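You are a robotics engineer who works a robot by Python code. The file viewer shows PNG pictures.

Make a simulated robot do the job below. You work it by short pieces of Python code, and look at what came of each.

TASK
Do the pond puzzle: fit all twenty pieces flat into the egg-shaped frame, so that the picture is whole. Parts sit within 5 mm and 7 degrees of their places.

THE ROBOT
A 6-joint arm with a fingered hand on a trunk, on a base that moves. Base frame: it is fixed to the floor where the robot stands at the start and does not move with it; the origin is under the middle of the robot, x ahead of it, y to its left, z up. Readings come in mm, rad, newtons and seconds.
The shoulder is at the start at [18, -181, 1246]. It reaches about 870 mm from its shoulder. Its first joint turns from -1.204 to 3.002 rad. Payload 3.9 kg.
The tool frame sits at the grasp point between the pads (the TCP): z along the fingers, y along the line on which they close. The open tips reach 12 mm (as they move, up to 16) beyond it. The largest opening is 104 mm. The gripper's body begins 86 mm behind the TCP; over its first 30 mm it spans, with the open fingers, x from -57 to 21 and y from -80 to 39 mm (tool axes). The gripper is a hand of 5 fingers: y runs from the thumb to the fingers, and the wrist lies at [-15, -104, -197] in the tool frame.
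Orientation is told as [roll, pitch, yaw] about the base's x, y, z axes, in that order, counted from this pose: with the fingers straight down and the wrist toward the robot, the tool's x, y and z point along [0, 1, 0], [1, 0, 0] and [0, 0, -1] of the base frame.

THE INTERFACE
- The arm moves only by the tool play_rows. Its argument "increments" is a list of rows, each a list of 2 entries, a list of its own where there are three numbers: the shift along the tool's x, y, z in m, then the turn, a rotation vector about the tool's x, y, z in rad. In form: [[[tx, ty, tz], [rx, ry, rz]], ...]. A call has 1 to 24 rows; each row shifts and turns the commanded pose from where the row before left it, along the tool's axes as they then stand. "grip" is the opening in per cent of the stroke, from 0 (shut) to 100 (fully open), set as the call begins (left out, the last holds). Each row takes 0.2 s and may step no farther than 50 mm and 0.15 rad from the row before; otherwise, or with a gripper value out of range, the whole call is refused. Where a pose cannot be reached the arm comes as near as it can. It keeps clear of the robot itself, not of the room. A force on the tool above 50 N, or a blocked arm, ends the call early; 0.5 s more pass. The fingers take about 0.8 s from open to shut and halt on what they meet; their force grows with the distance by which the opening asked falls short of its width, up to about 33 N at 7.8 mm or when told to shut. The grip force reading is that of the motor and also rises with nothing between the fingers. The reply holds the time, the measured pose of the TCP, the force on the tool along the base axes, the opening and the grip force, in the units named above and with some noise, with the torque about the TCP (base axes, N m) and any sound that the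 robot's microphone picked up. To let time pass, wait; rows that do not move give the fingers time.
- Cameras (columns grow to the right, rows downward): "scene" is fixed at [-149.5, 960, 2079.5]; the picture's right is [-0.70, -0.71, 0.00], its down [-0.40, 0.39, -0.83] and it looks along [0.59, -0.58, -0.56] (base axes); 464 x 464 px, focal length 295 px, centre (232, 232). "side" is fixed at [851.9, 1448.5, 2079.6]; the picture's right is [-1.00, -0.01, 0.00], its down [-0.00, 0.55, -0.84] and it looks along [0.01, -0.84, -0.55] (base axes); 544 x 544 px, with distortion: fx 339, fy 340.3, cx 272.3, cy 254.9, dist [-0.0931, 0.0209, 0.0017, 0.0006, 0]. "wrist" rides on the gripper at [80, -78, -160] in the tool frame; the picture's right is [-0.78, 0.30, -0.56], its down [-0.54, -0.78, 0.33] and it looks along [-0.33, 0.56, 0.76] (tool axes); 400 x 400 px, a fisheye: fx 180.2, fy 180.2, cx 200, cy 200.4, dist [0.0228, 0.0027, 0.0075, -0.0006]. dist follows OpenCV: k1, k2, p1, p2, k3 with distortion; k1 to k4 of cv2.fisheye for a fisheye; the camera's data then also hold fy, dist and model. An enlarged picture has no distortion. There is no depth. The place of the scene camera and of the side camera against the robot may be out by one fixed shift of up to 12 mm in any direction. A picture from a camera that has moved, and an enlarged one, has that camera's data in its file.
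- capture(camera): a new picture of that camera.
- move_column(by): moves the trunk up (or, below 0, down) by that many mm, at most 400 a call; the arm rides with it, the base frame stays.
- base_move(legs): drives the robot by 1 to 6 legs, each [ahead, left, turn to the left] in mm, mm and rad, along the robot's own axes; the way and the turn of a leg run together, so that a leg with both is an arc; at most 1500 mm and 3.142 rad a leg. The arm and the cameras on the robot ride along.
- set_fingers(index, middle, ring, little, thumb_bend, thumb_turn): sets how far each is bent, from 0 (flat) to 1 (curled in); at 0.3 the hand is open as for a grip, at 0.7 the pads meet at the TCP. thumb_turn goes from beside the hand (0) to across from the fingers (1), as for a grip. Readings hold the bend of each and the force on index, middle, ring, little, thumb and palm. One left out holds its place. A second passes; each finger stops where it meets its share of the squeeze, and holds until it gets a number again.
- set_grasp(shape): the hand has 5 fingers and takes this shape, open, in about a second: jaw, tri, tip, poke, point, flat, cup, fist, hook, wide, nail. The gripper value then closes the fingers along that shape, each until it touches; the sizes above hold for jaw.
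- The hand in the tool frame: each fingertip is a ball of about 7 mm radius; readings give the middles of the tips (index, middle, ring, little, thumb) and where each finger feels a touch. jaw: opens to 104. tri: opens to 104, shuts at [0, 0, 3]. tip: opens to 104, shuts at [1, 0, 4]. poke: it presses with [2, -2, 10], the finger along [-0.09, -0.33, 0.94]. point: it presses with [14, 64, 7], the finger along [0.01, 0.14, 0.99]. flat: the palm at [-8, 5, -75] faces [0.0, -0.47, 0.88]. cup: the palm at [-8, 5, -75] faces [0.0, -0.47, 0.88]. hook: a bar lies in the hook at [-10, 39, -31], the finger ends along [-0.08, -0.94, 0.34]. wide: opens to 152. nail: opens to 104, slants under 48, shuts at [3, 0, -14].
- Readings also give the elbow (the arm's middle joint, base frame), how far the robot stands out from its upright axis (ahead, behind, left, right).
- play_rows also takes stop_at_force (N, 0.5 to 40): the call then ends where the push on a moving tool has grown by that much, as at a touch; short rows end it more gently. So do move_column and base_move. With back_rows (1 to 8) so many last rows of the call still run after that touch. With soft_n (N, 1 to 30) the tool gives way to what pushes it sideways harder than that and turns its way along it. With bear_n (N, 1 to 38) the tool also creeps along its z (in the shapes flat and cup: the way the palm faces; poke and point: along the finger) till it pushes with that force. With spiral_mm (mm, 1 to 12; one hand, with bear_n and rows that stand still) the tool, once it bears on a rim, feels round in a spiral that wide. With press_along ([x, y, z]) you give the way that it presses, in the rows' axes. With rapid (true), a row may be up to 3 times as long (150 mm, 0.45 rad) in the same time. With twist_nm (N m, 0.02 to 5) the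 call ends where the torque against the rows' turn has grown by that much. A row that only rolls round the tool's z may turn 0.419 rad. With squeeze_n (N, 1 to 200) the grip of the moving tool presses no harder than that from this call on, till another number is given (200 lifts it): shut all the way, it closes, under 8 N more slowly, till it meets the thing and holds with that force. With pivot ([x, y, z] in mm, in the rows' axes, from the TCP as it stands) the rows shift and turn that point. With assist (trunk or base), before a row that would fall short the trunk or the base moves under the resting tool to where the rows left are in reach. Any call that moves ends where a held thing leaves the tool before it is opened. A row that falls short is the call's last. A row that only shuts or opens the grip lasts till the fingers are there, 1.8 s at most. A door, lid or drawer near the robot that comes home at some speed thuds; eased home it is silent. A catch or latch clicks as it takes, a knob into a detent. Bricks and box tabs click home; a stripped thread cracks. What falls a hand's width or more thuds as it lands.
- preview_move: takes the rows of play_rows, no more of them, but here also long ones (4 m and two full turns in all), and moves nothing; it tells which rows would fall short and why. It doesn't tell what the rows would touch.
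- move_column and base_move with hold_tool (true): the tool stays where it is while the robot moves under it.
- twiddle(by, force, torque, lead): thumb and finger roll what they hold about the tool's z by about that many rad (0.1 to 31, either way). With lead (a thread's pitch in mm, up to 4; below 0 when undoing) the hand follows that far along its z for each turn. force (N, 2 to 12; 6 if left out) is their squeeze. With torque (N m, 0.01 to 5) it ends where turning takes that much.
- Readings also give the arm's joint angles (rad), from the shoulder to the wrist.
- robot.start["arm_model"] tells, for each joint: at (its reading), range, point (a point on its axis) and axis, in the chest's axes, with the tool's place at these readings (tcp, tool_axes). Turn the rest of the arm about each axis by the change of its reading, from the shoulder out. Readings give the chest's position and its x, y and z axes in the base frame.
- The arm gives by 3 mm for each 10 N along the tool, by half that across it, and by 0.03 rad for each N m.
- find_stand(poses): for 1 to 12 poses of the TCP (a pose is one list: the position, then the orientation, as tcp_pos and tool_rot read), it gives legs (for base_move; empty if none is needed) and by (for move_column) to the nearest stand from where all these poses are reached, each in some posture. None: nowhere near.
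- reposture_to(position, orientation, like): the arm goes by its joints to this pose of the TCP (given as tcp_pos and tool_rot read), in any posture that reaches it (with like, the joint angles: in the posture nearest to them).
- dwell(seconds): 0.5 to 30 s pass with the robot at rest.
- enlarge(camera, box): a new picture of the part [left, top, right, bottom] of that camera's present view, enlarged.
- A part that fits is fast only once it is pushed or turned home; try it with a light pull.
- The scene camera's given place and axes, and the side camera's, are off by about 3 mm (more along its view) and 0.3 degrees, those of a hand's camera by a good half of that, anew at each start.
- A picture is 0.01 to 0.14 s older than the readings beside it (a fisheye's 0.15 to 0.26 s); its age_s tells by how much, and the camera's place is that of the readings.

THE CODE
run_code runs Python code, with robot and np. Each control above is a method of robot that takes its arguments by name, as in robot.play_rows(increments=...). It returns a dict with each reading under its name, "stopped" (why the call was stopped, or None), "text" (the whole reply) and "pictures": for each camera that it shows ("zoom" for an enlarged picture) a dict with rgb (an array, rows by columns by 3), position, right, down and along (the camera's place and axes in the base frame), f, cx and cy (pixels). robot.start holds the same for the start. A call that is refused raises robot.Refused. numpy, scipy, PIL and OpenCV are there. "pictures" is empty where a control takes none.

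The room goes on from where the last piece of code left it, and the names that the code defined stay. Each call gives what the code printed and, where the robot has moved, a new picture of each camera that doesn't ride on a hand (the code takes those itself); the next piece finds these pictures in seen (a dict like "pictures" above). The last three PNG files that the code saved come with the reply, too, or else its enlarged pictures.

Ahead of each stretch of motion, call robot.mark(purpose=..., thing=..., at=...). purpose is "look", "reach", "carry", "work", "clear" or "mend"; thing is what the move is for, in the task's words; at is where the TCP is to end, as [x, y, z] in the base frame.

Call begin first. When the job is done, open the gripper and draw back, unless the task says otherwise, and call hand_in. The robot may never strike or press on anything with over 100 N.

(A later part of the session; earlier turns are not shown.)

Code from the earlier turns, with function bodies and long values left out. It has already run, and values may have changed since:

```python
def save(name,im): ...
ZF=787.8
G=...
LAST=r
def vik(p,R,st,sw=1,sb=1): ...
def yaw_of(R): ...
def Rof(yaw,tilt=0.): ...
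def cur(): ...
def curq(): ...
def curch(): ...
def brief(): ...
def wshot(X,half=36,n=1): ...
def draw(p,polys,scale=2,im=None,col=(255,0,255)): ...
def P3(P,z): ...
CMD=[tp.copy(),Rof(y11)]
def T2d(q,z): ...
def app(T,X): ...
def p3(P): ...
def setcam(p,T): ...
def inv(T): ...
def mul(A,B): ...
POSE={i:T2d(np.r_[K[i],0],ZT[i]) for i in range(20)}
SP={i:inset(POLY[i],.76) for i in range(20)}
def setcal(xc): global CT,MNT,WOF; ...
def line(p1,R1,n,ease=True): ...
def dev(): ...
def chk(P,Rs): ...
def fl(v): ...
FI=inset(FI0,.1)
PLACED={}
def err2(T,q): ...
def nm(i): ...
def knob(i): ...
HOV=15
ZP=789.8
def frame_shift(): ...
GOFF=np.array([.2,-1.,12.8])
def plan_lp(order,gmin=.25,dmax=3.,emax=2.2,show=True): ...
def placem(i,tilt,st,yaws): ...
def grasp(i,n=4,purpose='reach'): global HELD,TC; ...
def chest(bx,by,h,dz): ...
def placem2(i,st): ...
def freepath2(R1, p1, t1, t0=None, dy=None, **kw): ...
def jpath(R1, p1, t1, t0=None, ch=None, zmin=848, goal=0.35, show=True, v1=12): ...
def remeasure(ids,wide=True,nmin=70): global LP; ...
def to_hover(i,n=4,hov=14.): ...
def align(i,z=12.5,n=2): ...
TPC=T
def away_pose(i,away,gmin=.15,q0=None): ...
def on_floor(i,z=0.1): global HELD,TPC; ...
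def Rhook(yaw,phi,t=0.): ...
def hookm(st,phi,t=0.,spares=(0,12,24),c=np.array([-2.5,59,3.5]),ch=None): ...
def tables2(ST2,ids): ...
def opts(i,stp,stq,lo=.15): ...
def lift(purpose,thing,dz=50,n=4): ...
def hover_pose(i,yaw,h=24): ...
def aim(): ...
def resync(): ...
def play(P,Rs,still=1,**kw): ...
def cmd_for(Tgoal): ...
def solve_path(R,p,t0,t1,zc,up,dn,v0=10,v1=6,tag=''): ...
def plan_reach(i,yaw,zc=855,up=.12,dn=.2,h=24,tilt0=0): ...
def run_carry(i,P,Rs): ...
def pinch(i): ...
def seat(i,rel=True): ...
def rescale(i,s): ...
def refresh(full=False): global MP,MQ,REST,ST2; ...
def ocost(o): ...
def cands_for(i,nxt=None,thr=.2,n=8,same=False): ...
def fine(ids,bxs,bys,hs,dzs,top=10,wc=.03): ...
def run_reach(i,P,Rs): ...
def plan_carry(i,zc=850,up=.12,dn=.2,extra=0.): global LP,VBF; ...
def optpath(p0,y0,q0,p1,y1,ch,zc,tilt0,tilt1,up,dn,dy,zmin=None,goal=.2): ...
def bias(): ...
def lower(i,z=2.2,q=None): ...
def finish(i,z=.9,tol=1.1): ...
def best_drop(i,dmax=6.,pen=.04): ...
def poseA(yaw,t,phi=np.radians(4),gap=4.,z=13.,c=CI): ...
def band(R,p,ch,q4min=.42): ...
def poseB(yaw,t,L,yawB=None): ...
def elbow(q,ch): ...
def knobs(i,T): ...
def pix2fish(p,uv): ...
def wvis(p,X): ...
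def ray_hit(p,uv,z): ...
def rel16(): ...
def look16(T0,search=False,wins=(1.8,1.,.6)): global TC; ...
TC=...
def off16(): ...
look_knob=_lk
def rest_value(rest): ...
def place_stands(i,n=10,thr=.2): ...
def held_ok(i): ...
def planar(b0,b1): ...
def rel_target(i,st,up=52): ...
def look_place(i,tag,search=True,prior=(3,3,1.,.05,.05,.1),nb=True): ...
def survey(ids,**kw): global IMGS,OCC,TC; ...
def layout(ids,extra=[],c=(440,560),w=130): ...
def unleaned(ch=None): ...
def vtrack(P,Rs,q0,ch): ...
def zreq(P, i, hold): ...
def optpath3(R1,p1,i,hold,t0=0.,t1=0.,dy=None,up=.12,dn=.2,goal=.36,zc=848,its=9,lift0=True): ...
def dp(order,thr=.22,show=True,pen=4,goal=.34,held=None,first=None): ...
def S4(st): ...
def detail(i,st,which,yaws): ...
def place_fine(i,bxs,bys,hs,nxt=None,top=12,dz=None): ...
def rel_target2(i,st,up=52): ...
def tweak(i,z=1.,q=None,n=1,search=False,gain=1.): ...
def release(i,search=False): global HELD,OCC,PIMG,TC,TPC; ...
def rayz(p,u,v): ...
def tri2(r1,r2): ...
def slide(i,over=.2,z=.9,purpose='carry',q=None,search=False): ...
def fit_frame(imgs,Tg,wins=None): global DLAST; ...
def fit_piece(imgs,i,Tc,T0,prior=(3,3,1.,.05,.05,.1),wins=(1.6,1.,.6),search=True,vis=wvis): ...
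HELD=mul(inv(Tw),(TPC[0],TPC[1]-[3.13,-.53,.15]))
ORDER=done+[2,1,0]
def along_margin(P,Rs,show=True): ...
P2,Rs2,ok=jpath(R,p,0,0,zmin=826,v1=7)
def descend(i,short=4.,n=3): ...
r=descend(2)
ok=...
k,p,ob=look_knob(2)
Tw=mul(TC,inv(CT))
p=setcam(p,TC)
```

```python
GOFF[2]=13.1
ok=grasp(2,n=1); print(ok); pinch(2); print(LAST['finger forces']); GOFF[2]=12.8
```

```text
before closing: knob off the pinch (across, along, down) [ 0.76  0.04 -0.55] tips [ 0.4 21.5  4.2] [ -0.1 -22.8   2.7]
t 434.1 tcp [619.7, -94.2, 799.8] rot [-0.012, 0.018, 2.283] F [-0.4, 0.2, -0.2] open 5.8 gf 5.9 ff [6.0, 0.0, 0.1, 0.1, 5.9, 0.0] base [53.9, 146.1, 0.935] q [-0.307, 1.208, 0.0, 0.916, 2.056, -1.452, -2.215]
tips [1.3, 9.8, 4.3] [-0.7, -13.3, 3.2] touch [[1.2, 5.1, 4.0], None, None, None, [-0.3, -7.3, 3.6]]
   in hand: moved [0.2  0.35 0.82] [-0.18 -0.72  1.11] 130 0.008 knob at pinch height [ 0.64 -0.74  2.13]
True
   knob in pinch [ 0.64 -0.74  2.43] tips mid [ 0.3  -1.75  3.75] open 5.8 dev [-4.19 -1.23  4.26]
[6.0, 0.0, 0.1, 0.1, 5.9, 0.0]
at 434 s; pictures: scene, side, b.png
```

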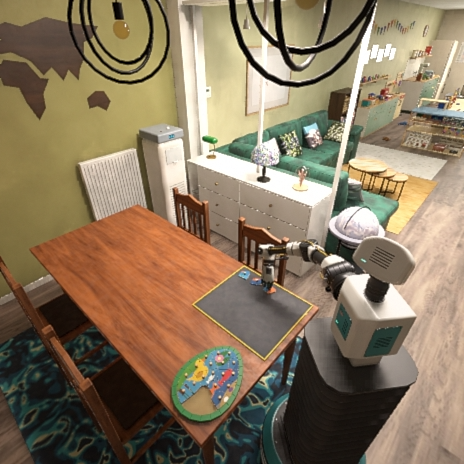

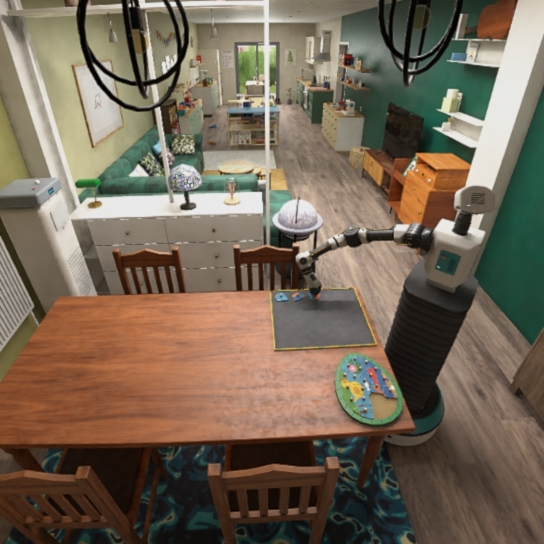

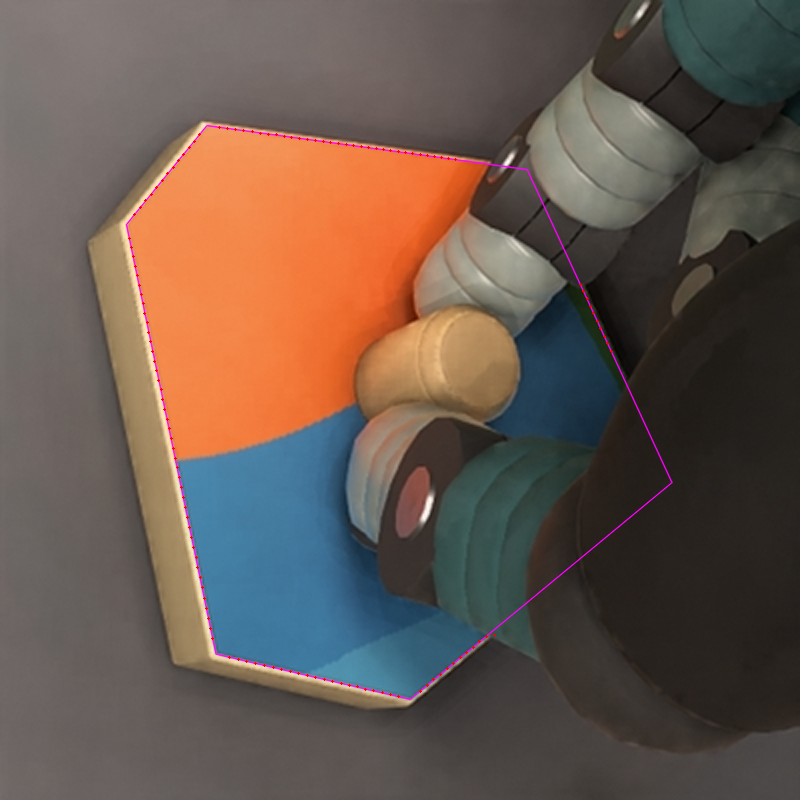

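```python
LP=plan_lp(ORDER); QD=best_drop(2,dmax=6); LP[2]['drop']=QD
R,p=mul(T2d(QD,ZP+HOV+1),inv(HELD)); p=p-np.array([1.5,2.,.3]); print(p,np.degrees(yaw_of(R)),vik(p,R,curch()))
P,Rs,ok=optpath3(R,p,2,True,up=.08); print(ok); along_margin(P,Rs);
```

```text
clearances {2: 2.0, 1: 1.52, 0: 1.27} slack 0.0
drop [-2.74  5.31  0.01] {5: 5.72, 6: 5.49, 14: 2.77, 16: 2.72}
[412.58 594.27 817.23] 128.91630584866735 (array([ 0.81, -0.15,  0.  ,  0.79,  0.52, -1.37, -1.26]), array([0.25, 1.04, 0.39, 2.13, 9.  ]))
path margin [0.24 0.41 0.22 1.52] turn -2 rows 23 len 751.0 q [ 0.81 -0.15  0.    0.78  0.53 -1.37 -1.27] every row is in reach
True
[624. -93. 810.] 131 [0.47 0.44 1.95] [0.4  0.33] [-0.21  1.18  0.    0.85  1.99 -1.54 -2.22]
[624. -73. 819.] 135 [0.48 0.47 2.  ] [0.37 0.27] [-0.24  1.21  0.    0.95  2.   -1.52 -2.19]
[622. -42. 822.] 139 [0.47 0.52 1.98] [0.49 0.28] [-0.21  1.2   0.    1.05  1.94 -1.54 -2.14]
[618.  -3. 823.] 143 [0.43 0.59 1.9 ] [0.67 0.36] [-0.14  1.15  0.    1.14  1.85 -1.57 -2.07]
[612.  39. 824.] 146 [0.4  0.66 1.79] [0.63 0.47] [-0.06  1.09  0.    1.23  1.75 -1.61 -1.99]
[603.  81. 824.] 148 [0.36 0.74 1.66] [0.55 0.58] [ 0.01  1.01  0.    1.3   1.66 -1.64 -1.89]
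[593. 123. 824.] 148 [0.33 0.81 1.52] [0.48 0.68] [ 0.08  0.93  0.    1.36  1.58 -1.67 -1.8 ]
[582. 164. 824.] 147 [0.31 0.89 1.37] [0.42 0.77] [ 0.14  0.84  0.    1.4   1.49 -1.69 -1.7 ]
[571. 206. 825.] 145 [0.3  0.95 1.21] [0.36 0.85] [ 0.19  0.75  0.    1.44  1.41 -1.71 -1.6 ]
[559. 246. 829.] 143 [0.28 1.01 1.04] [0.32 0.92] [ 0.25  0.66  0.    1.47  1.32 -1.73 -1.51]
[546. 287. 836.] 141 [0.26 1.06 0.87] [0.27 0.97] [ 0.3   0.56  0.    1.49  1.23 -1.75 -1.42]
[533. 328. 841.] 138 [0.25 1.12 0.7 ] [0.23 1.04] [ 0.36  0.46  0.    1.48  1.12 -1.76 -1.36]
[520. 368. 843.] 137 [0.24 1.19 0.53] [0.21 1.11] [ 0.42  0.35  0.    1.45  1.01 -1.76 -1.32]
[506. 409. 843.] 135 [0.25 1.26 0.41] [0.21 1.2 ] [ 0.48  0.25  0.    1.4   0.9  -1.75 -1.3 ]
[491. 449. 843.] 134 [0.28 1.32 0.29] [0.24 1.29] [ 0.55  0.15  0.    1.32  0.8  -1.72 -1.28]
[474. 488. 843.] 133 [0.33 1.36 0.22] [0.28 1.37] [ 0.61  0.06  0.    1.23  0.7  -1.68 -1.27]
[456. 524. 843.] 132 [0.38 1.36 0.21] [0.33 1.41] [ 0.67 -0.02  0.    1.13  0.63 -1.62 -1.26]
[440. 553. 843.] 131 [0.32 1.33 0.24] [0.27 1.42] [ 0.72 -0.08  0.    1.05  0.57 -1.56 -1.25]
[426. 575. 843.] 130 [0.28 1.28 0.29] [0.22 1.4 ] [ 0.75 -0.12  0.    0.97  0.53 -1.51 -1.23]
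[414. 592. 841.] 129 [0.25 1.21 0.33] [0.19 1.37] [ 0.78 -0.15  0.    0.91  0.51 -1.46 -1.22]
[413. 594. 830.] 129 [0.24 1.14 0.36] [0.19 1.33] [ 0.79 -0.16  0.    0.85  0.51 -1.42 -1.24]
[413. 594. 823.] 129 [0.25 1.09 0.37] [0.19 1.3 ] [ 0.8  -0.16  0.    0.82  0.51 -1.39 -1.25]
[413. 594. 817.] 129 [0.25 1.04 0.39] [0.19 1.28] [ 0.81 -0.15  0.    0.79  0.52 -1.37 -1.26]
at 434 s; pictures: scene, side
```

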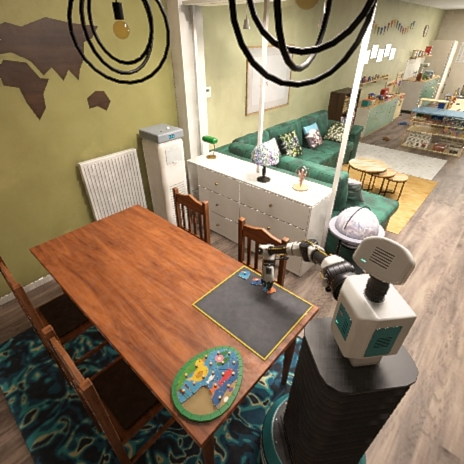

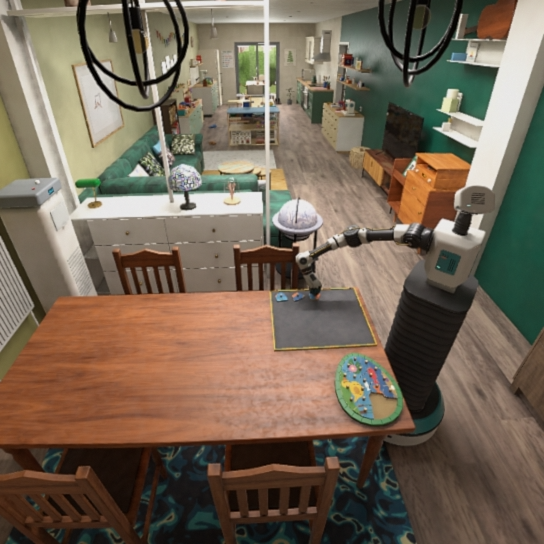

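```python
DLAST=np.array([.5,-.5,0,0,0,0])
ok=run_carry(2,P,Rs); print(ok,err2(TPC,QD))
```

```text
t 439.9 tcp [411.1, 591.3, 821.9] rot [-0.008, 0.001, 2.248] F [-0.6, -0.5, -1.3] open 5.0 gf 6.1 ff [6.0, 0.1, 0.0, 0.0, 5.9, 0.1] base [53.9, 146.1, 0.935] q [0.761, -0.159, 0.0, 0.892, 0.508, -1.417, -1.241]
dev [-1.48 -2.97  4.67  7.44  0.9  -1.98]
[hover] cam fit [-1.18  0.5   0.02] [51, 327, 145] 0.045 | vis-cmd [-1.05 -0.31  4.06] [ 2.1  2.1 -3.7] F [-0.6, -0.5, -1.3] ff 6.0 5.9
   neighbours moved  11:unseen 7:unseen 12:unseen 15:unseen 4:none 13:unseen 19:unseen 17:unseen 8:[-0.2   0.33 -0.37](190,0.05) 10:[-0.14 -0.31 -0.56](168,0.04) 16:[ 0.03  0.35 -0.33](189,0.12) 18:[-0.15  0.15  0.12](167,0.03) 6:[-0.01  0.26  0.14](180,0.04) 5:[-0.18 -0.01 -0.3 ](183,0.11) 3:[ 0.19  0.01 -0.02](210,0.04) 14:[ 0.04  0.18 -0.  ](142,0.05) 9:[ 0.11  0.33 -0.13](82,0.04)
   slip [-0.35 -0.99 -0.36] [-1.07 -0.7  -2.77] 132 6 0.013 | z 19.41 tilt [-0.57  0.96] vs drop [-4.   -0.26 -2.82] vs fin [-5.55  1.94 -2.82] gaps {5: 5.6, 6: 0.28, 14: 4.68, 16: -1.9}
   knob in pinch [ 1.51 -1.08  2.79] tips mid [ 1.45 -1.85  4.25] open 5.0 dev [-1.48 -2.97  4.67]
True [-2.96 -3.28 -2.98]
at 440 s; pictures: scene, side, a.png
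```

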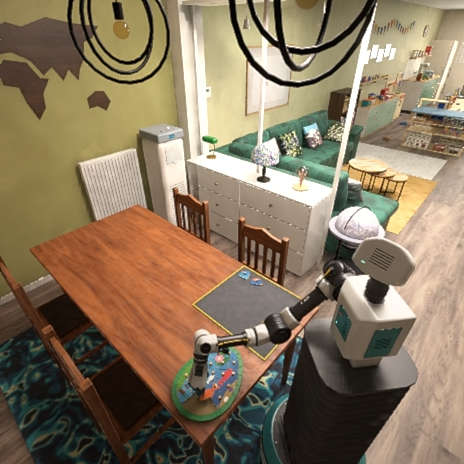

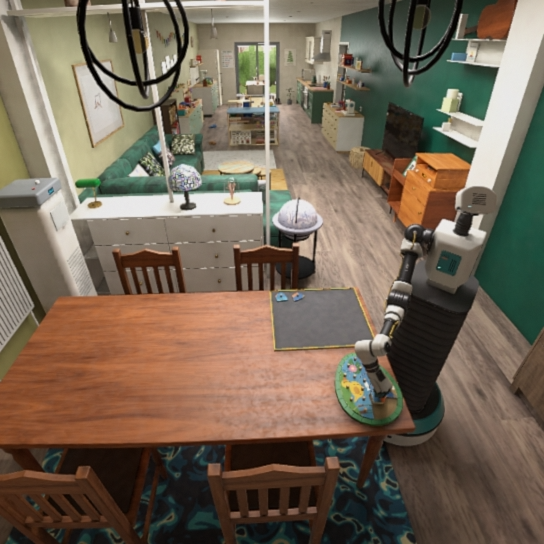

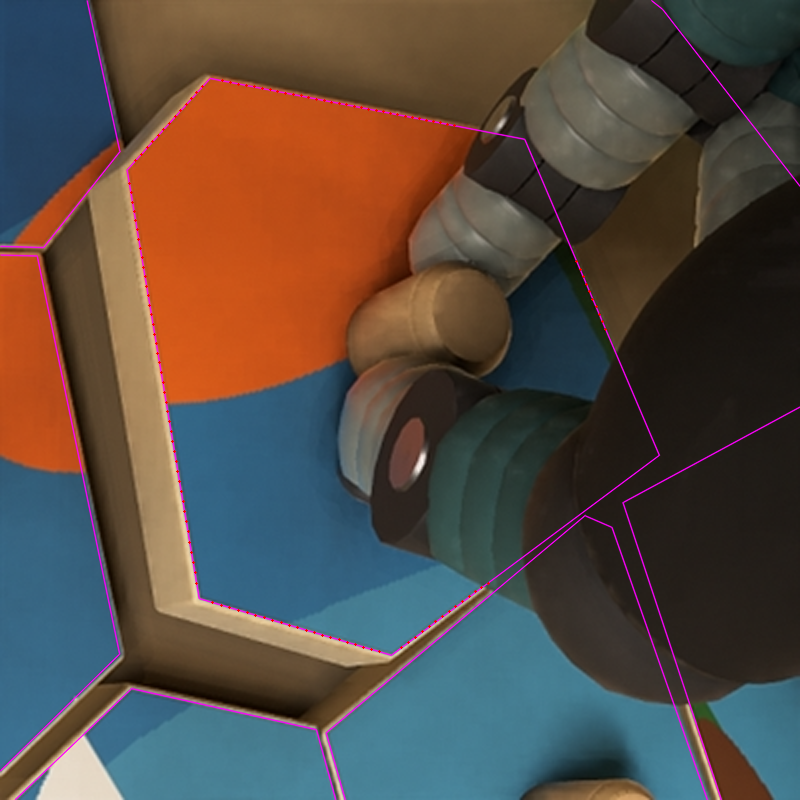

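```python
QD=best_drop(2,dmax=6); LP[2]['drop']=QD
r=align(2,z=13.5,n=3); print(err2(TPC,QD),dev())
```

```text
drop [-2.52  5.44  0.16] {5: 5.58, 6: 5.41, 14: 2.73, 16: 2.71}
[aligned] cam fit [-0.85 -1.42  0.17] [50, 324, 145] 0.047 | vis-cmd [-1.36 -0.28  4.84] [ -3.5  -1.4 -10.5] F [0.2, 0.0, -0.7] ff 6.0 5.7
   slip [-0.04  0.09 -0.19] [-0.03  0.06  0.03] 132 6 0.011 | z 14.1 tilt [-0.15  0.34] vs drop [-0.33  0.06 -0.36] vs fin [-2.84  5.5  -0.2 ] gaps {5: 5.99, 6: 5.26, 14: 2.9, 16: 2.41}
   knob in pinch [ 1.47 -0.99  2.98] open 5.0 [2.2, 9.4, 5.1] [0.7, -13.1, 3.4] [[1.0, 5.2, 3.9], None, None, None, [1.3, -7.1, 3.0]]
[-0.33  0.06 -0.36] [-2.01 -0.78  5.25  4.93 -2.39 -2.01]
at 441 s; pictures: scene, side, a.png
```

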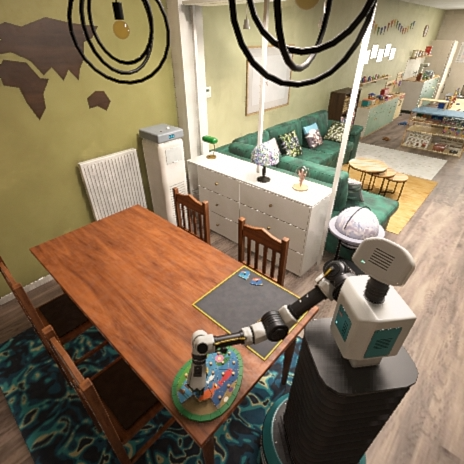

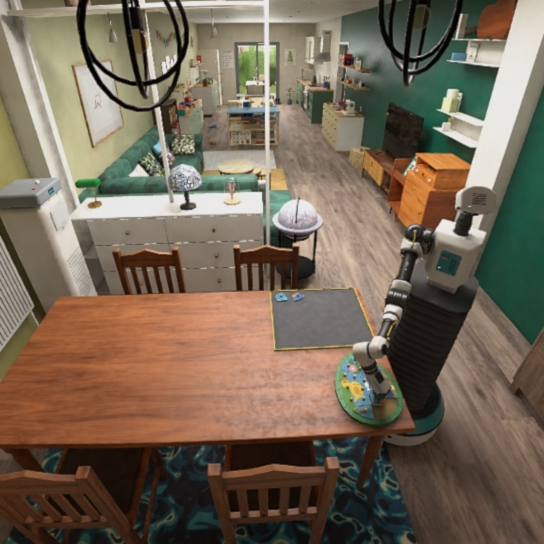

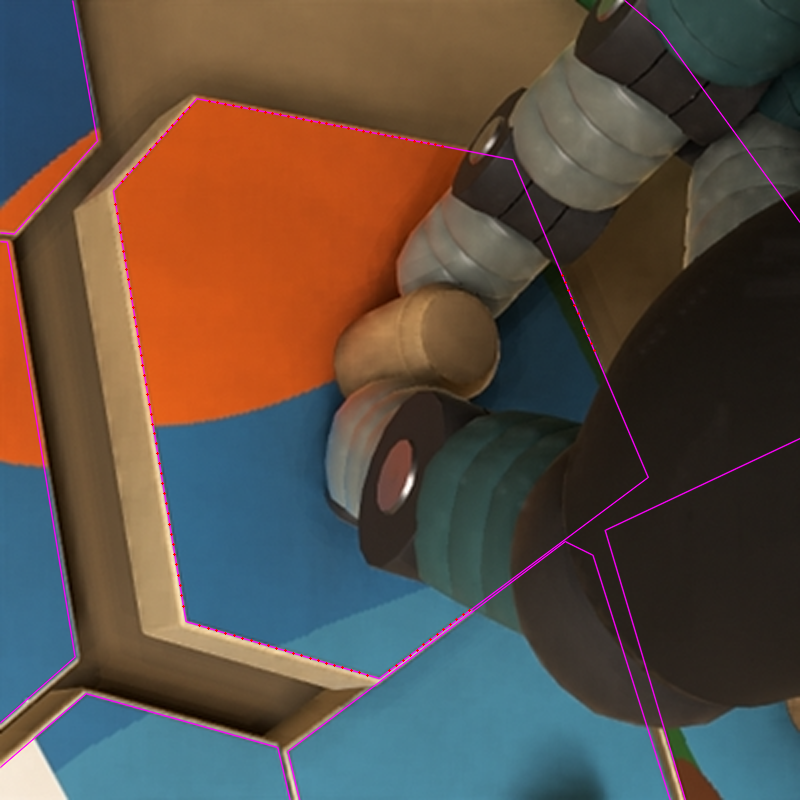

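```python
r=lower(2,z=2.2,q=QD); pinch(2); print(err2(TPC,QD), ((LP[2]['fin']-G[2])*[1,1,57.3]).round(2))
```

```text
[down] cam fit [-1.46 -0.72  0.8 ] [35, 257, 110] 0.045 | vis-cmd [-0.89  0.89  3.27] [-4.8 -5.2 -7.5] F [0.9, 0.2, -0.1] ff 6.1 6.1
   neighbours moved  16:none 6:[ 0.05  0.06 -0.03](181,0.08) 5:none 14:[-0.06  0.01  0.05](151,0.08)
   slip [ 0.03 -0.09  0.13] [-0.11  0.02  0.  ] 133 6 0.01 | z 0.77 tilt [-0.2   0.18] vs drop [-0.39  4.29  0.21] vs fin [-1.96  6.49  0.31] gaps {5: 5.76, 6: 6.57, 14: 1.97, 16: 3.72}
   knob in pinch [ 1.49 -1.06  2.85] tips mid [ 1.45 -1.85  4.25] open 5.0 dev [-1.05 -0.55  3.13]
[0.55 1.06 0.17] [ 1.84 -1.29 -0.73]
at 442 s; pictures: scene, side, a.png
```

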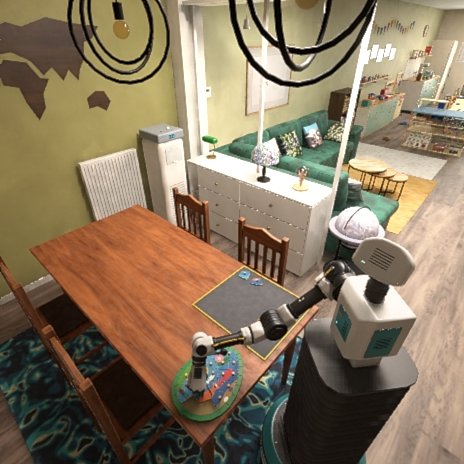

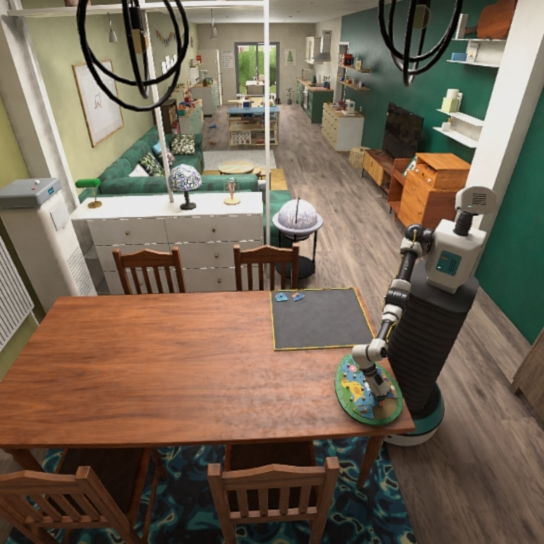

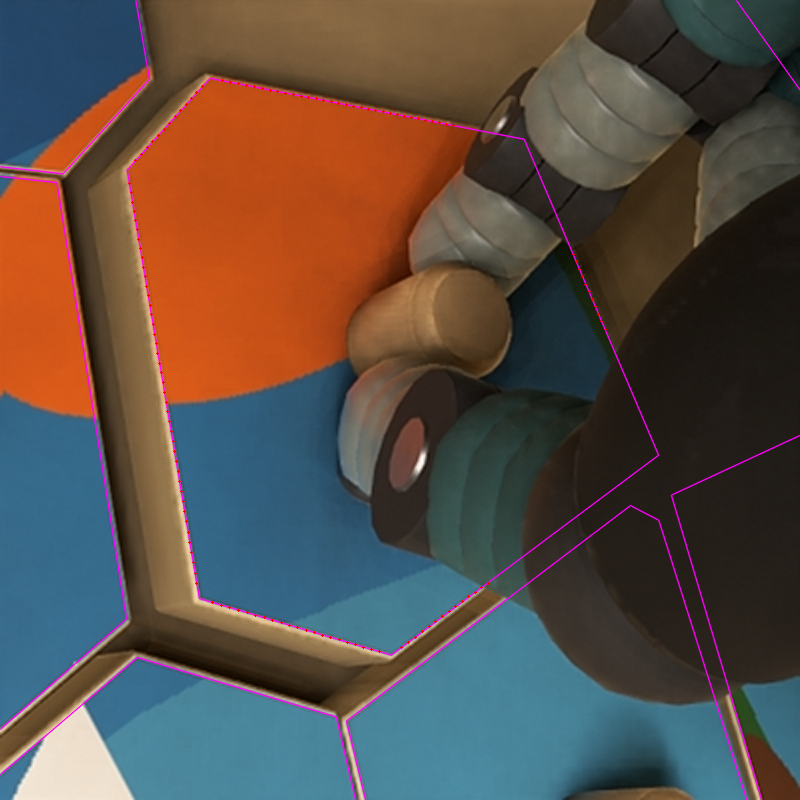

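```python
r=slide(2,z=1.1,over=0.,q=LP[2]['fin']+[-.2,0,0])
```

```text
STOPPED: stopped in row 4: the force on the tool changed by as much as was asked; the commanded pose now lies on the row's line, as far along as the tool got
[slid] cam fit [-0.39 -0.89  1.26] [39, 255, 107] 0.04 | vis-cmd [ 1.5   1.72 -0.61] [-4.2 -4.  -5.9] F [0.9, 0.9, 0.2] ff 5.8 5.5
   neighbours moved  16:none 6:[-0.    0.01  0.03](181,0.07) 5:[-0.22 -0.74  0.61](181,0.08) 14:[-0.01 -0.88  0.41](138,0.11)
   slip [-1.62 -0.69  0.96] [0.   0.79 1.48] 130 6 0.01 | z 0.61 tilt [ 0.88 -0.31] vs drop [ 1.73 -1.76  0.91] vs fin [-0.27  0.44  0.91] gaps {5: 0.45, 6: 0.73, 14: 0.16, 16: 2.65}
   knob in pinch [ 3.05 -0.57  1.88] tips mid [ 0.45 -2.15  3.8 ] open 6.7 dev [ 0.32  0.47 -1.15]
at 445 s; pictures: scene, side, a.png
```

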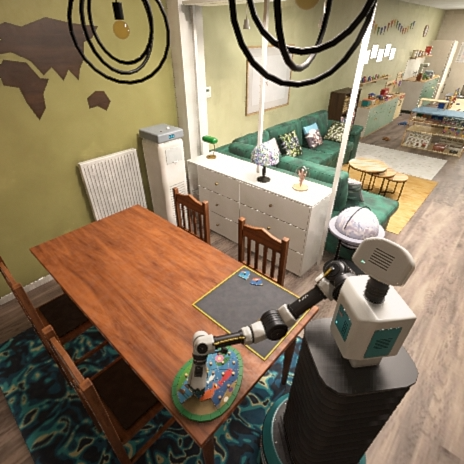

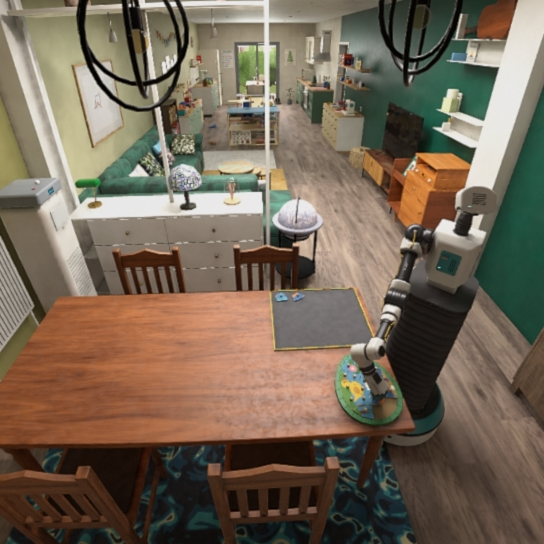

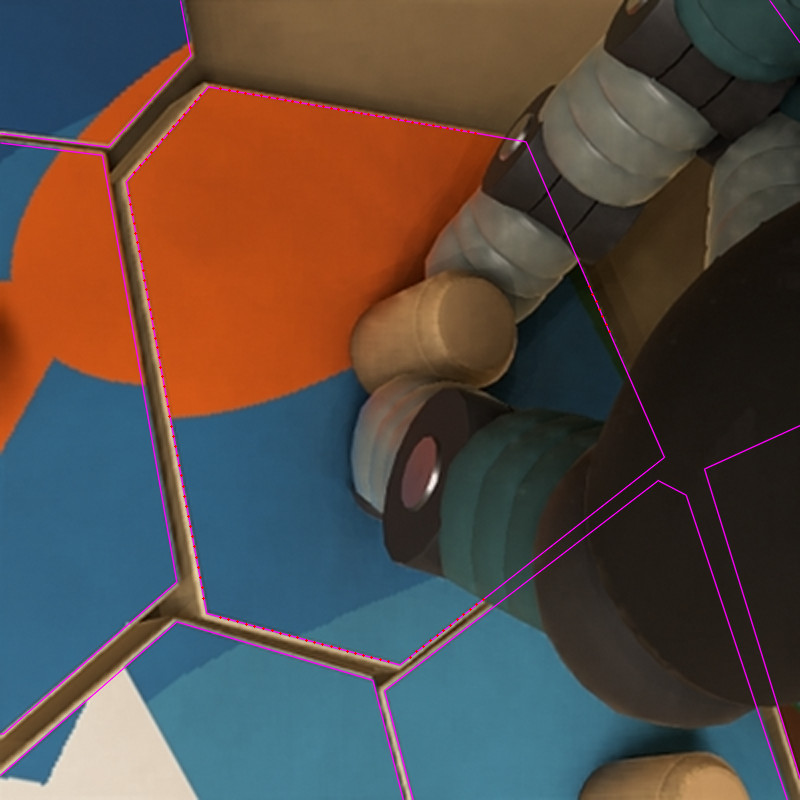

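```python
release(2)
for j in PLACED: print(j,((PLACED[j]-G[j])*[1,1,57.3]).round(2),np.linalg.norm((PLACED[j]-G[j])[:2]).round(1),end=' | ')
print()
```

```text
[open] cam fit [-0.38 -1.01  0.93] [42, 253, 107] 0.041 | vis-cmd [ 1.53  1.52 -0.83] [-4.1 -3.8 -5.5] F [0.3, -0.5, -0.2] ff 0.0 0.1
   neighbours moved  16:none 6:[-0.05 -0.2  -0.1 ](165,0.08) 5:[-0.08  0.07 -0.27](158,0.12) 14:[ 0.03 -0.1   0.05](111,0.05)
   slip [-0.14 -1.03  0.57] [ 0.01 -0.18 -1.1 ] 119 5 0.011 | z 0.35 tilt [-0.16 -0.01] vs drop [ 1.66 -3.14 -0.07] vs fin [-0.33 -0.95 -0.07] gaps {5: -0.06, 6: 0.1, 14: 0.64, 16: 1.97}
placed 2 vs nominal [ 1.76 -1.91 -0.21] {5: 0.05, 6: 0.24, 14: 0.71, 16: 2.03}
11 [-0.38 -0.36 -0.58] 0.5 | 7 [-0.39 -1.1  -0.48] 1.2 | 12 [-0.34  0.47 -0.03] 0.6 | 15 [ 0.13 -0.99  0.13] 1.0 | 4 [ 0.73 -1.02 -0.16] 1.3 | 13 [-0.12 -0.72 -0.58] 0.7 | 19 [ 0.83 -1.32 -0.38] 1.6 | 17 [-0.18 -0.17 -0.07] 0.2 | 8 [-0.36  0.07  0.07] 0.4 | 10 [-0.81 -0.5  -0.86] 0.9 | 16 [-0.3  -0.39 -0.18] 0.5 | 18 [ 0.01 -1.66 -2.38] 1.7 | 6 [-1.14 -0.25  0.21] 1.2 | 5 [ 0.37 -2.48 -0.34] 2.5 | 3 [ 1.25 -1.36 -0.62] 1.8 | 14 [ 1.71 -3.69  0.29] 4.1 | 9 [ 0.15 -2.23 -1.62] 2.2 | 2 [ 1.76 -1.91 -0.21] 2.6 | 
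at 446 s; pictures: scene, side, a.png
```

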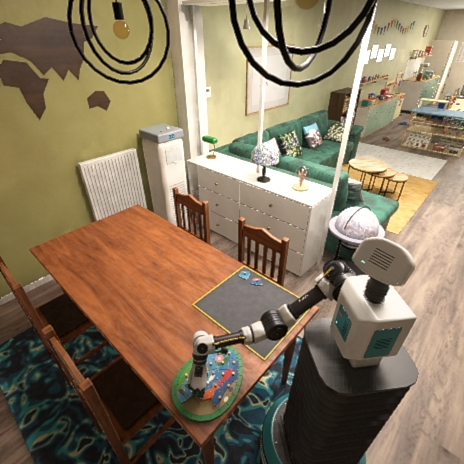

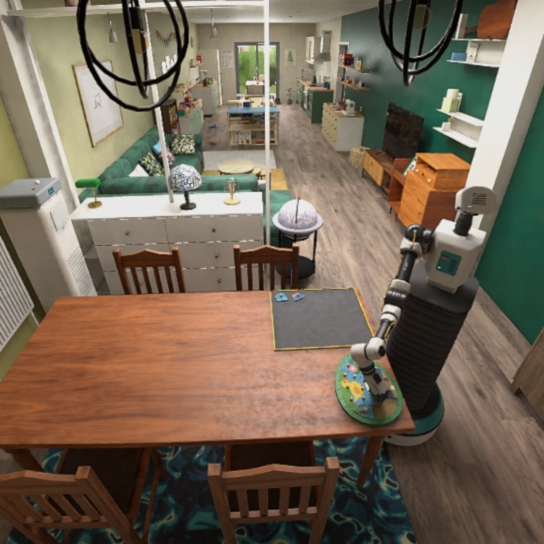

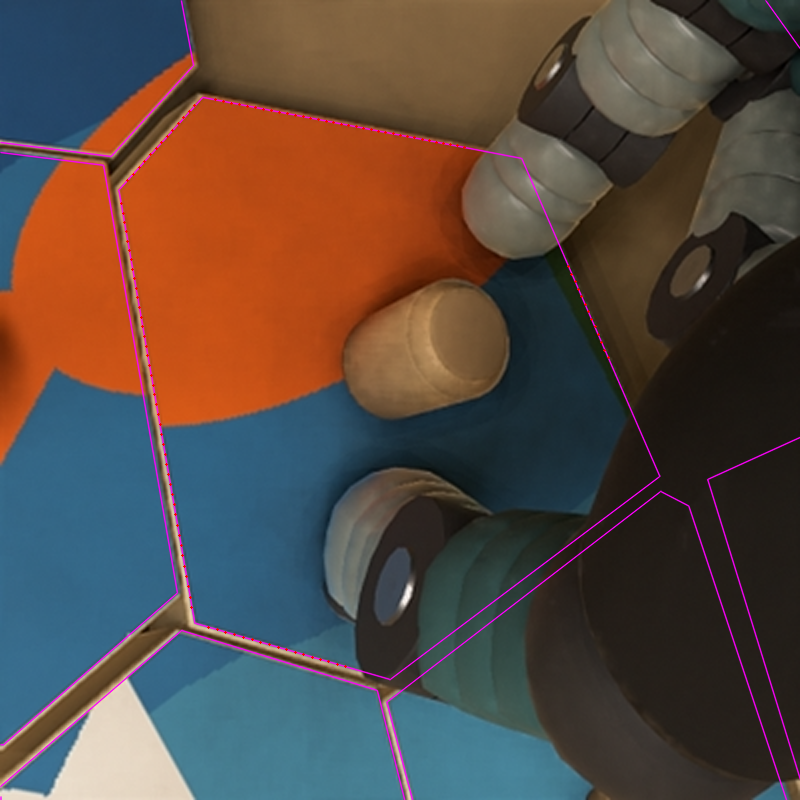

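```python
Tw=mul(TC,inv(CT)); ft=np.array(LAST['fingertips'],float); th=app(Tw,ft[4]); ix=app(Tw,ft[0]); k14=knob(14); print('thumb',th,'index',ix,'knob14',k14,'knob2',knob(2),'knob5',knob(5))
goal=k14+[0,-16.5,0]; d=np.r_[goal[:2]-th[:2],ZP+12.-th[2]]; print(d)
xd=-Tw[0][:,0]*[1,1,0]; xd=xd if xd[0]>0 else -xd
c1=xd*16+[0,0,d[2]]; t=np.linspace(0,1,5)[1:,None]; D=2*t*(1-t)*c1+t*t*d; D[:,2]=d[2]
for dd in D:
    print(dd.round(1),{j:(round(np.linalg.norm((th+dd-knob(j))[:2]),1),round(np.linalg.norm((ix+dd-knob(j))[:2]),1)) for j in (2,5,14,9)})
P=CMD[0]+D; Rs=np.array([CMD[1]]*len(P)); print(chk(P,Rs))
```

```text
thumb [433.48 576.61 798.27] index [404.72 608.46 797.76] knob14 [473.63 595.37 789.8 ] knob2 [416.57 589.45 789.8 ] knob5 [468.59 547.44 789.8 ]
[40.15  2.26  3.53]
[7.  4.1 3.5] {2: (np.float64(25.5), np.float64(23.6)), 5: (np.float64(43.6), np.float64(86.5)), 14: (np.float64(36.2), np.float64(64.3)), 9: (np.float64(79.0), np.float64(76.8))}
[16.   5.9  3.5] {2: (np.float64(33.7), np.float64(25.2)), 5: (np.float64(39.9), np.float64(82.2)), 14: (np.float64(27.4), np.float64(56.2)), 9: (np.float64(73.4), np.float64(68.1))}
[27.1  5.3  3.5] {2: (np.float64(44.6), np.float64(28.6)), 5: (np.float64(35.3), np.float64(75.8)), 14: (np.float64(18.8), np.float64(45.7)), 9: (np.float64(70.3), np.float64(59.3))}
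[40.1  2.3  3.5] {2: (np.float64(58.0), np.float64(35.4)), 5: (np.float64(31.8), np.float64(67.6)), 14: (np.float64(16.5), np.float64(32.6)), 9: (np.float64(71.1), np.float64(51.8))}
every row is in reach
fingertips at the last pose, as now bent (base frame): [[443.0, 609.0, 802.0], [467.0, 594.0, 854.0], [481.0, 603.0, 862.0], [490.0, 611.0, 869.0], [472.0, 577.0, 802.0]]
at 446 s; pictures: scene, side
```

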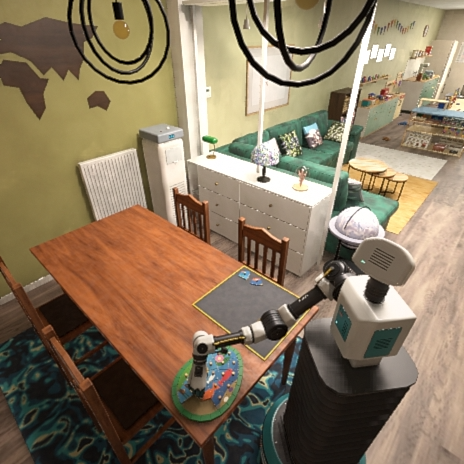

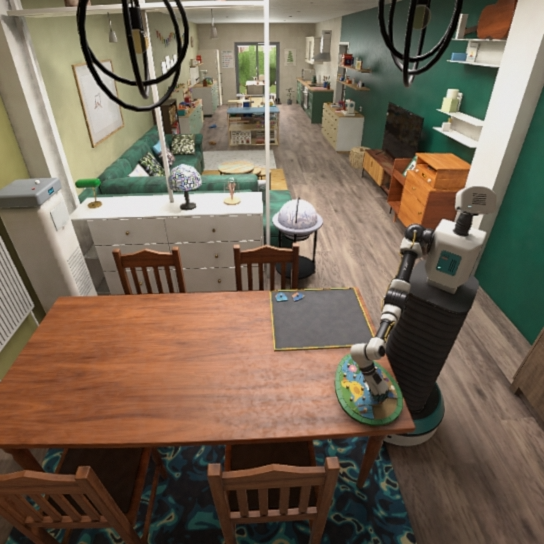

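```python
D[2,1]=3.8; P=CMD[0]+D
robot.mark(purpose='mend',thing=nm(14),at=fl(P[-1])); r=play(P,Rs,still=1,stop_at_force=3); brief()
survey([14,5,2,9,3],nmin=50); Tw=mul(TC,inv(CT)); ft=np.array(LAST['fingertips'],float); th=app(Tw,ft[4]); print('thumb-knob',th-knob(14),'vis-cmd',Tw[1]-CMD[0])
p=setcam(wshot(knob(14),44,2),TC); save('a.png',draw(p,[app(POSE[j],p3(SP[j])) for j in PLACED]+[P3(FI,ZF-.5)],2))
```

```text
time: 448.5
tcp_pos: [455.1, 590.8, 807.7]
tool_rot: [-0.034, -0.027, 2.282]
contact_force: [0.1, 0.6, 0.8]
moment: [-0.02, -0.01, 0.01]
opening: 26.9
grip_force: 0.0
shape: tip
bend: [0.59, 0.93, 0.95, 0.96, 0.59, 1.0]
finger forces: [0.0, 0.0, 0.0, 0.0, 0.0, 0.0]
fingertips: [[0.1, 21.1, 4.1], [-8.5, -3.8, -47.9], [-25.2, -7.1, -55.6], [-36.0, -8.5, -61.6], [-0.3, -21.8, 2.7]]
joint angles: [0.953, -0.068, 0.0, 0.496, 0.649, -1.269, -1.452]
elbow: [357.7, 292.7, 1102.9]
out of reach, approached as far as the arm can: row 5 (row 5: the arm is stretched; short by 5.0 mm and 0.0 rad)
joints allow a turn about the tool's z of: [1.047, 0.0]
trunk travel left (down, up): [-377.0, 80.0]
robot x, y, heading: [53.9, 146.1, 0.935]
stands out: [658.0, 320.0, 289.0, 284.0]
chest position: [10.7, 129.8, 1275.9]
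chest axes: [[0.5949, 0.8038, -0.0073], [-0.8037, 0.5946, -0.0211], [-0.0126, 0.0184, 0.9998]]
stops so far: 1
t 448.5 tcp [455.1, 590.8, 807.7] rot [-0.034, -0.027, 2.282] F [0.1, 0.6, 0.8] open 26.9 gf 0.0 ff [0.0, 0.0, 0.0, 0.0, 0.0, 0.0] base [53.9, 146.1, 0.935] q [0.953, -0.068, 0.0, 0.496, 0.649, -1.269, -1.452]
cam [ 0.85 -0.67 -0.17] [35, 295, 130] 0.033
14 moved [0.   0.12 0.17] 115 0.041 vs nominal [ 1.71 -3.57  0.47] {2: 0.64, 3: 0.28, 4: 2.15, 5: -0.17, 9: 1.41}
5 moved [0.17 0.05 0.24] 169 0.083 vs nominal [ 0.54 -2.43 -0.1 ] {2: 0.22, 3: 0.5, 4: 0.92, 6: 1.95, 14: -0.15, 18: -1.41, 19: -0.31}
2 moved [0.08 0.06 0.07] 173 0.061 vs nominal [ 1.84 -1.85 -0.14] {5: 0.18, 6: 0.29, 14: 0.59, 16: 2.13}
9 unseen
3 moved [-0.34 -0.28  0.5 ] 135 0.046 vs nominal [ 0.9  -1.64 -0.12] {4: 0.4, 5: 0.01, 9: 0.15, 14: 0.21, -1: -0.06}
clearances {1: 1.44, 0: 1.25} slack 0.0
thumb-knob [ -1.61 -19.51  13.82] vis-cmd [ 0.34 -0.94  1.34]
at 449 s; pictures: scene, side, a.png
```

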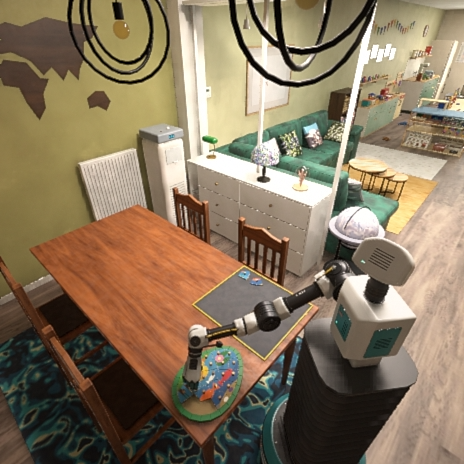

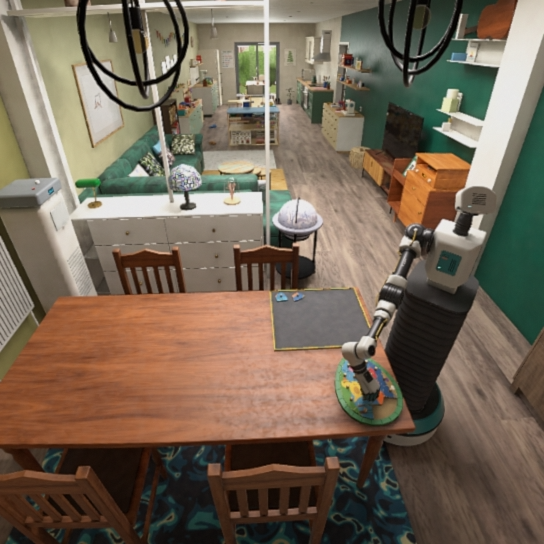

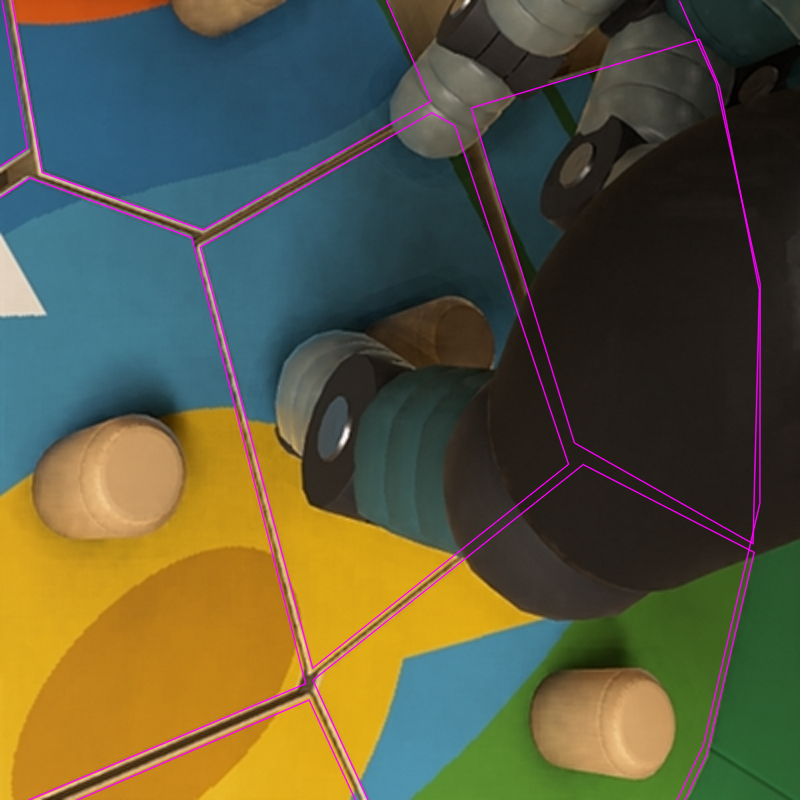

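```python
def thumb_goal(g,yaw):
    Tw=mul(TC,inv(CT)); ft=np.array([0.,-22.2,2.8]); Rg=Rof(yaw,0); pg=g-Rg@ft
    return Rg,pg-(Tw[1]-CMD[0])
for y in (126,122,118,114):
    R,p=thumb_goal(knob(14)+[0,-9.5,12],np.radians(y)); print(y,vik(p+[1,0,0],R,curch()))
```

```text
126 (array([ 1.05, -0.08,  0.  ,  0.3 ,  0.63, -1.16, -1.4 ]), array([ 0.27,  0.02,  1.01,  2.79, -1.06]))
122 (array([ 1.02, -0.08,  0.  ,  0.36,  0.61, -1.14, -1.32]), array([ 0.32,  0.14,  0.95,  2.7 , -1.05]))
118 (array([ 0.96, -0.09,  0.  ,  0.47,  0.58, -1.14, -1.23]), array([ 0.32,  0.39,  0.82,  2.53, -1.01]))
114 (array([ 0.94, -0.09,  0.  ,  0.48,  0.56, -1.1 , -1.17]), array([0.31, 0.42, 0.78, 2.49, 9.  ]))
at 449 s; pictures: none, as the robot has not moved
```

```python
for y in (112,108,104,100):
    R,p=thumb_goal(knob(14)+[0,-9.5,12],np.radians(y)); q,m=vik(p+[1,0,0],R,curch()); ix=app((R,p+(Tw[1]-CMD[0])),np.array([0,21.3,4.])); print(y,q,m,'index',ix.round(),{j:np.linalg.norm((ix-knob(j))[:2]).round(1) for j in (2,14,9)})
```

```text
112 [ 0.91 -0.09  0.    0.54  0.54 -1.11 -1.12] [0.31 0.55 0.7  2.4  9.  ] index [457. 626. 801.] {2: np.float64(54.9), 14: np.float64(34.9), 9: np.float64(31.8)}
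108 [ 0.86 -0.1   0.    0.63  0.5  -1.1  -1.03] [0.3  0.72 0.57 2.27 9.  ] index [460. 627. 801.] {2: np.float64(57.7), 14: np.float64(34.6), 9: np.float64(29.2)}
104 [ 0.83 -0.11  0.    0.7   0.46 -1.09 -0.94] [0.29 0.84 0.47 2.17 9.  ] index [463. 628. 801.] {2: np.float64(60.5), 14: np.float64(34.4), 9: np.float64(26.7)}
100 [ 0.79 -0.12  0.    0.75  0.41 -1.07 -0.86] [0.28 0.92 0.39 2.09 9.  ] index [466. 629. 801.] {2: np.float64(63.2), 14: np.float64(34.2), 9: np.float64(24.5)}
at 449 s; pictures: none, as the robot has not moved
```

```python
R,p=thumb_goal(knob(14)+[0.3,-15,12.5],np.radians(107))
ftv=np.array([0.,-22.2,2.8]); a0=CMD[0]+CMD[1]@ftv; a1=p+R@ftv
P,Rs=line(p,R,4,ease=False); s=(np.arange(1,5)/4)[:,None]; P=a0+(a1-a0)*s**2-Rs@ftv
print(chk(P,Rs).split('\n')[0])
robot.mark(purpose='mend',thing=nm(14),at=fl(P[-1])); r=play(P,Rs,still=2,stop_at_force=3); brief()
survey([14,5,2,9,3],nmin=50); Tw=mul(TC,inv(CT)); ft=np.array(LAST['fingertips'],float); th=app(Tw,ft[4]); print('thumb-knob',th-knob(14),'vis-cmd',Tw[1]-CMD[0])
p=setcam(wshot(knob(14),44,2),TC); save('a.png',draw(p,[app(POSE[j],p3(SP[j])) for j in PLACED]+[P3(FI,ZF-.5)],2))
```

```text
every row is in reach
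t 450.2 tcp [467.1, 604.0, 804.6] rot [-0.002, -0.002, 1.864] F [-0.1, -0.9, -0.1] open 26.8 gf 0.1 ff [0.0, 0.1, 0.1, 0.0, 0.3, 0.1] base [53.9, 146.1, 0.935] q [0.815, -0.108, 0.0, 0.728, 0.471, -1.131, -0.979]
cam [-0.89  0.84  0.23] [52, 257, 106] 0.057
14 moved [-0.03 -0.18 -1.26] 67 0.02 vs nominal [ 1.68 -3.75 -0.79] {2: 0.31, 3: -0.02, 4: 2.66, 5: -0.42, 9: 2.08}
5 moved [-0.23 -0.16 -0.11] 163 0.058 vs nominal [ 0.31 -2.59 -0.21] {2: 0.06, 3: 0.26, 4: 1.06, 6: 1.68, 14: -0.18, 18: -1.58, 19: -0.39}
2 moved [-0.23  0.01 -0.05] 179 0.027 vs nominal [ 1.61 -1.84 -0.19] {5: 0.26, 6: 0.27, 14: 0.55, 16: 1.93}
9 moved [-0.07  2.23  0.9 ] 91 0.012 vs nominal [ 0.08 -0.   -0.72] {3: 2.37, 14: 4.54, -1: -0.59}
3 moved [ 0.27 -0.08 -0.31] 107 0.03 vs nominal [ 1.18 -1.72 -0.43] {4: 0.12, 5: 0.32, 9: 2.79, 14: 0.35, -1: -0.14}
clearances {1: 1.36, 0: 1.17} slack 0.0
thumb-knob [ 0.64 -9.31 11.64] vis-cmd [0.65 4.14 0.38]
at 450 s; pictures: scene, side, a.png
```

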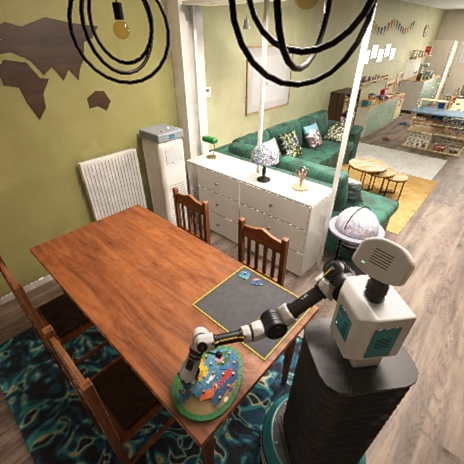

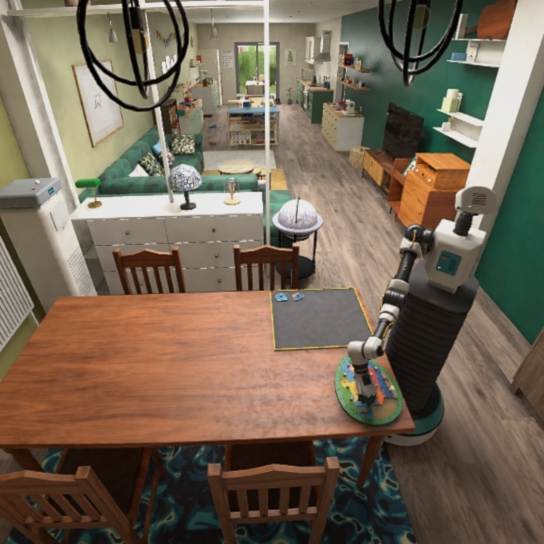

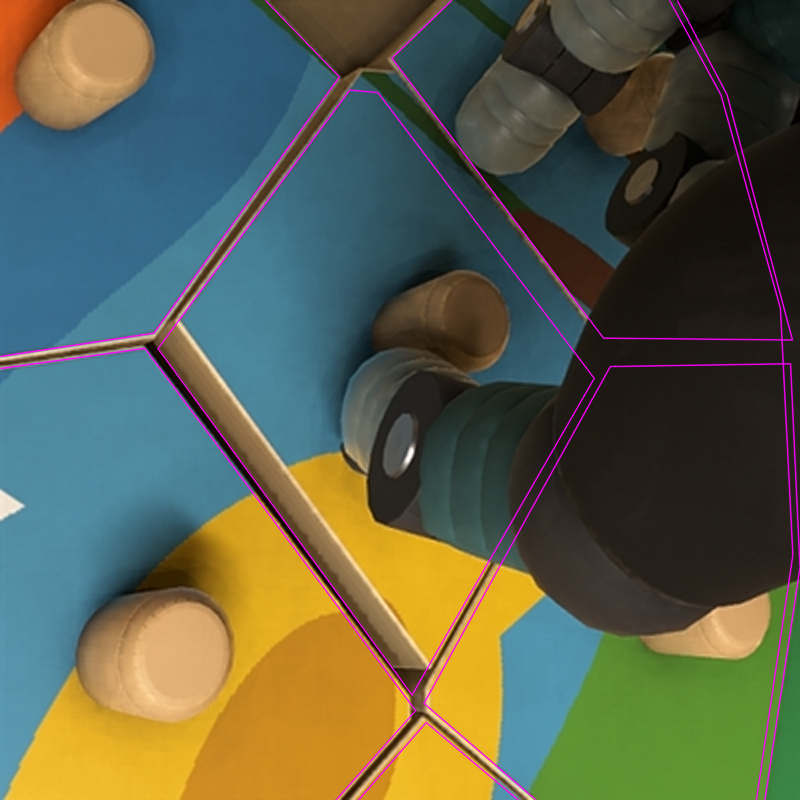

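```python
q=PLACED[14].copy(); q[1]+=4.0; POSE[14]=T2d(q,ZP); PLACED[14]=q
OCC=[(j,POSE[j]) for j in PLACED]; remeasure([14,9,14],wide=False,nmin=50)
p=setcam(wshot(knob(14),44,2),TC); save('a.png',draw(p,[app(POSE[j],p3(SP[j])) for j in PLACED]+[P3(FI,ZF-.5)],2))
print(frame_shift())
```

```text
14 moved [-0.36  0.41 -0.05] 118 0.044 vs nominal [ 1.33  0.66 -0.84] {2: 0.63, 3: 0.49, 4: 3.89, 5: 4.1, 9: 0.18}
9 moved [ 0.03  0.08 -0.03] 92 0.02 vs nominal [ 0.1   0.07 -0.75] {3: 2.82, 14: 0.28, -1: -0.64}
14 moved [-0.01  0.    0.01] 118 0.043 vs nominal [ 1.32  0.66 -0.83] {2: 0.63, 3: 0.5, 4: 3.9, 5: 4.11, 9: 0.28}
clearances {1: 1.36, 0: 0.12} slack 0.29
frame shift [('side', array([-0.26,  0.03, -0.22]), 371), ('scene', array([0.19, 0.2 , 0.11]), 355)]
None
at 450 s; pictures: a.png
```

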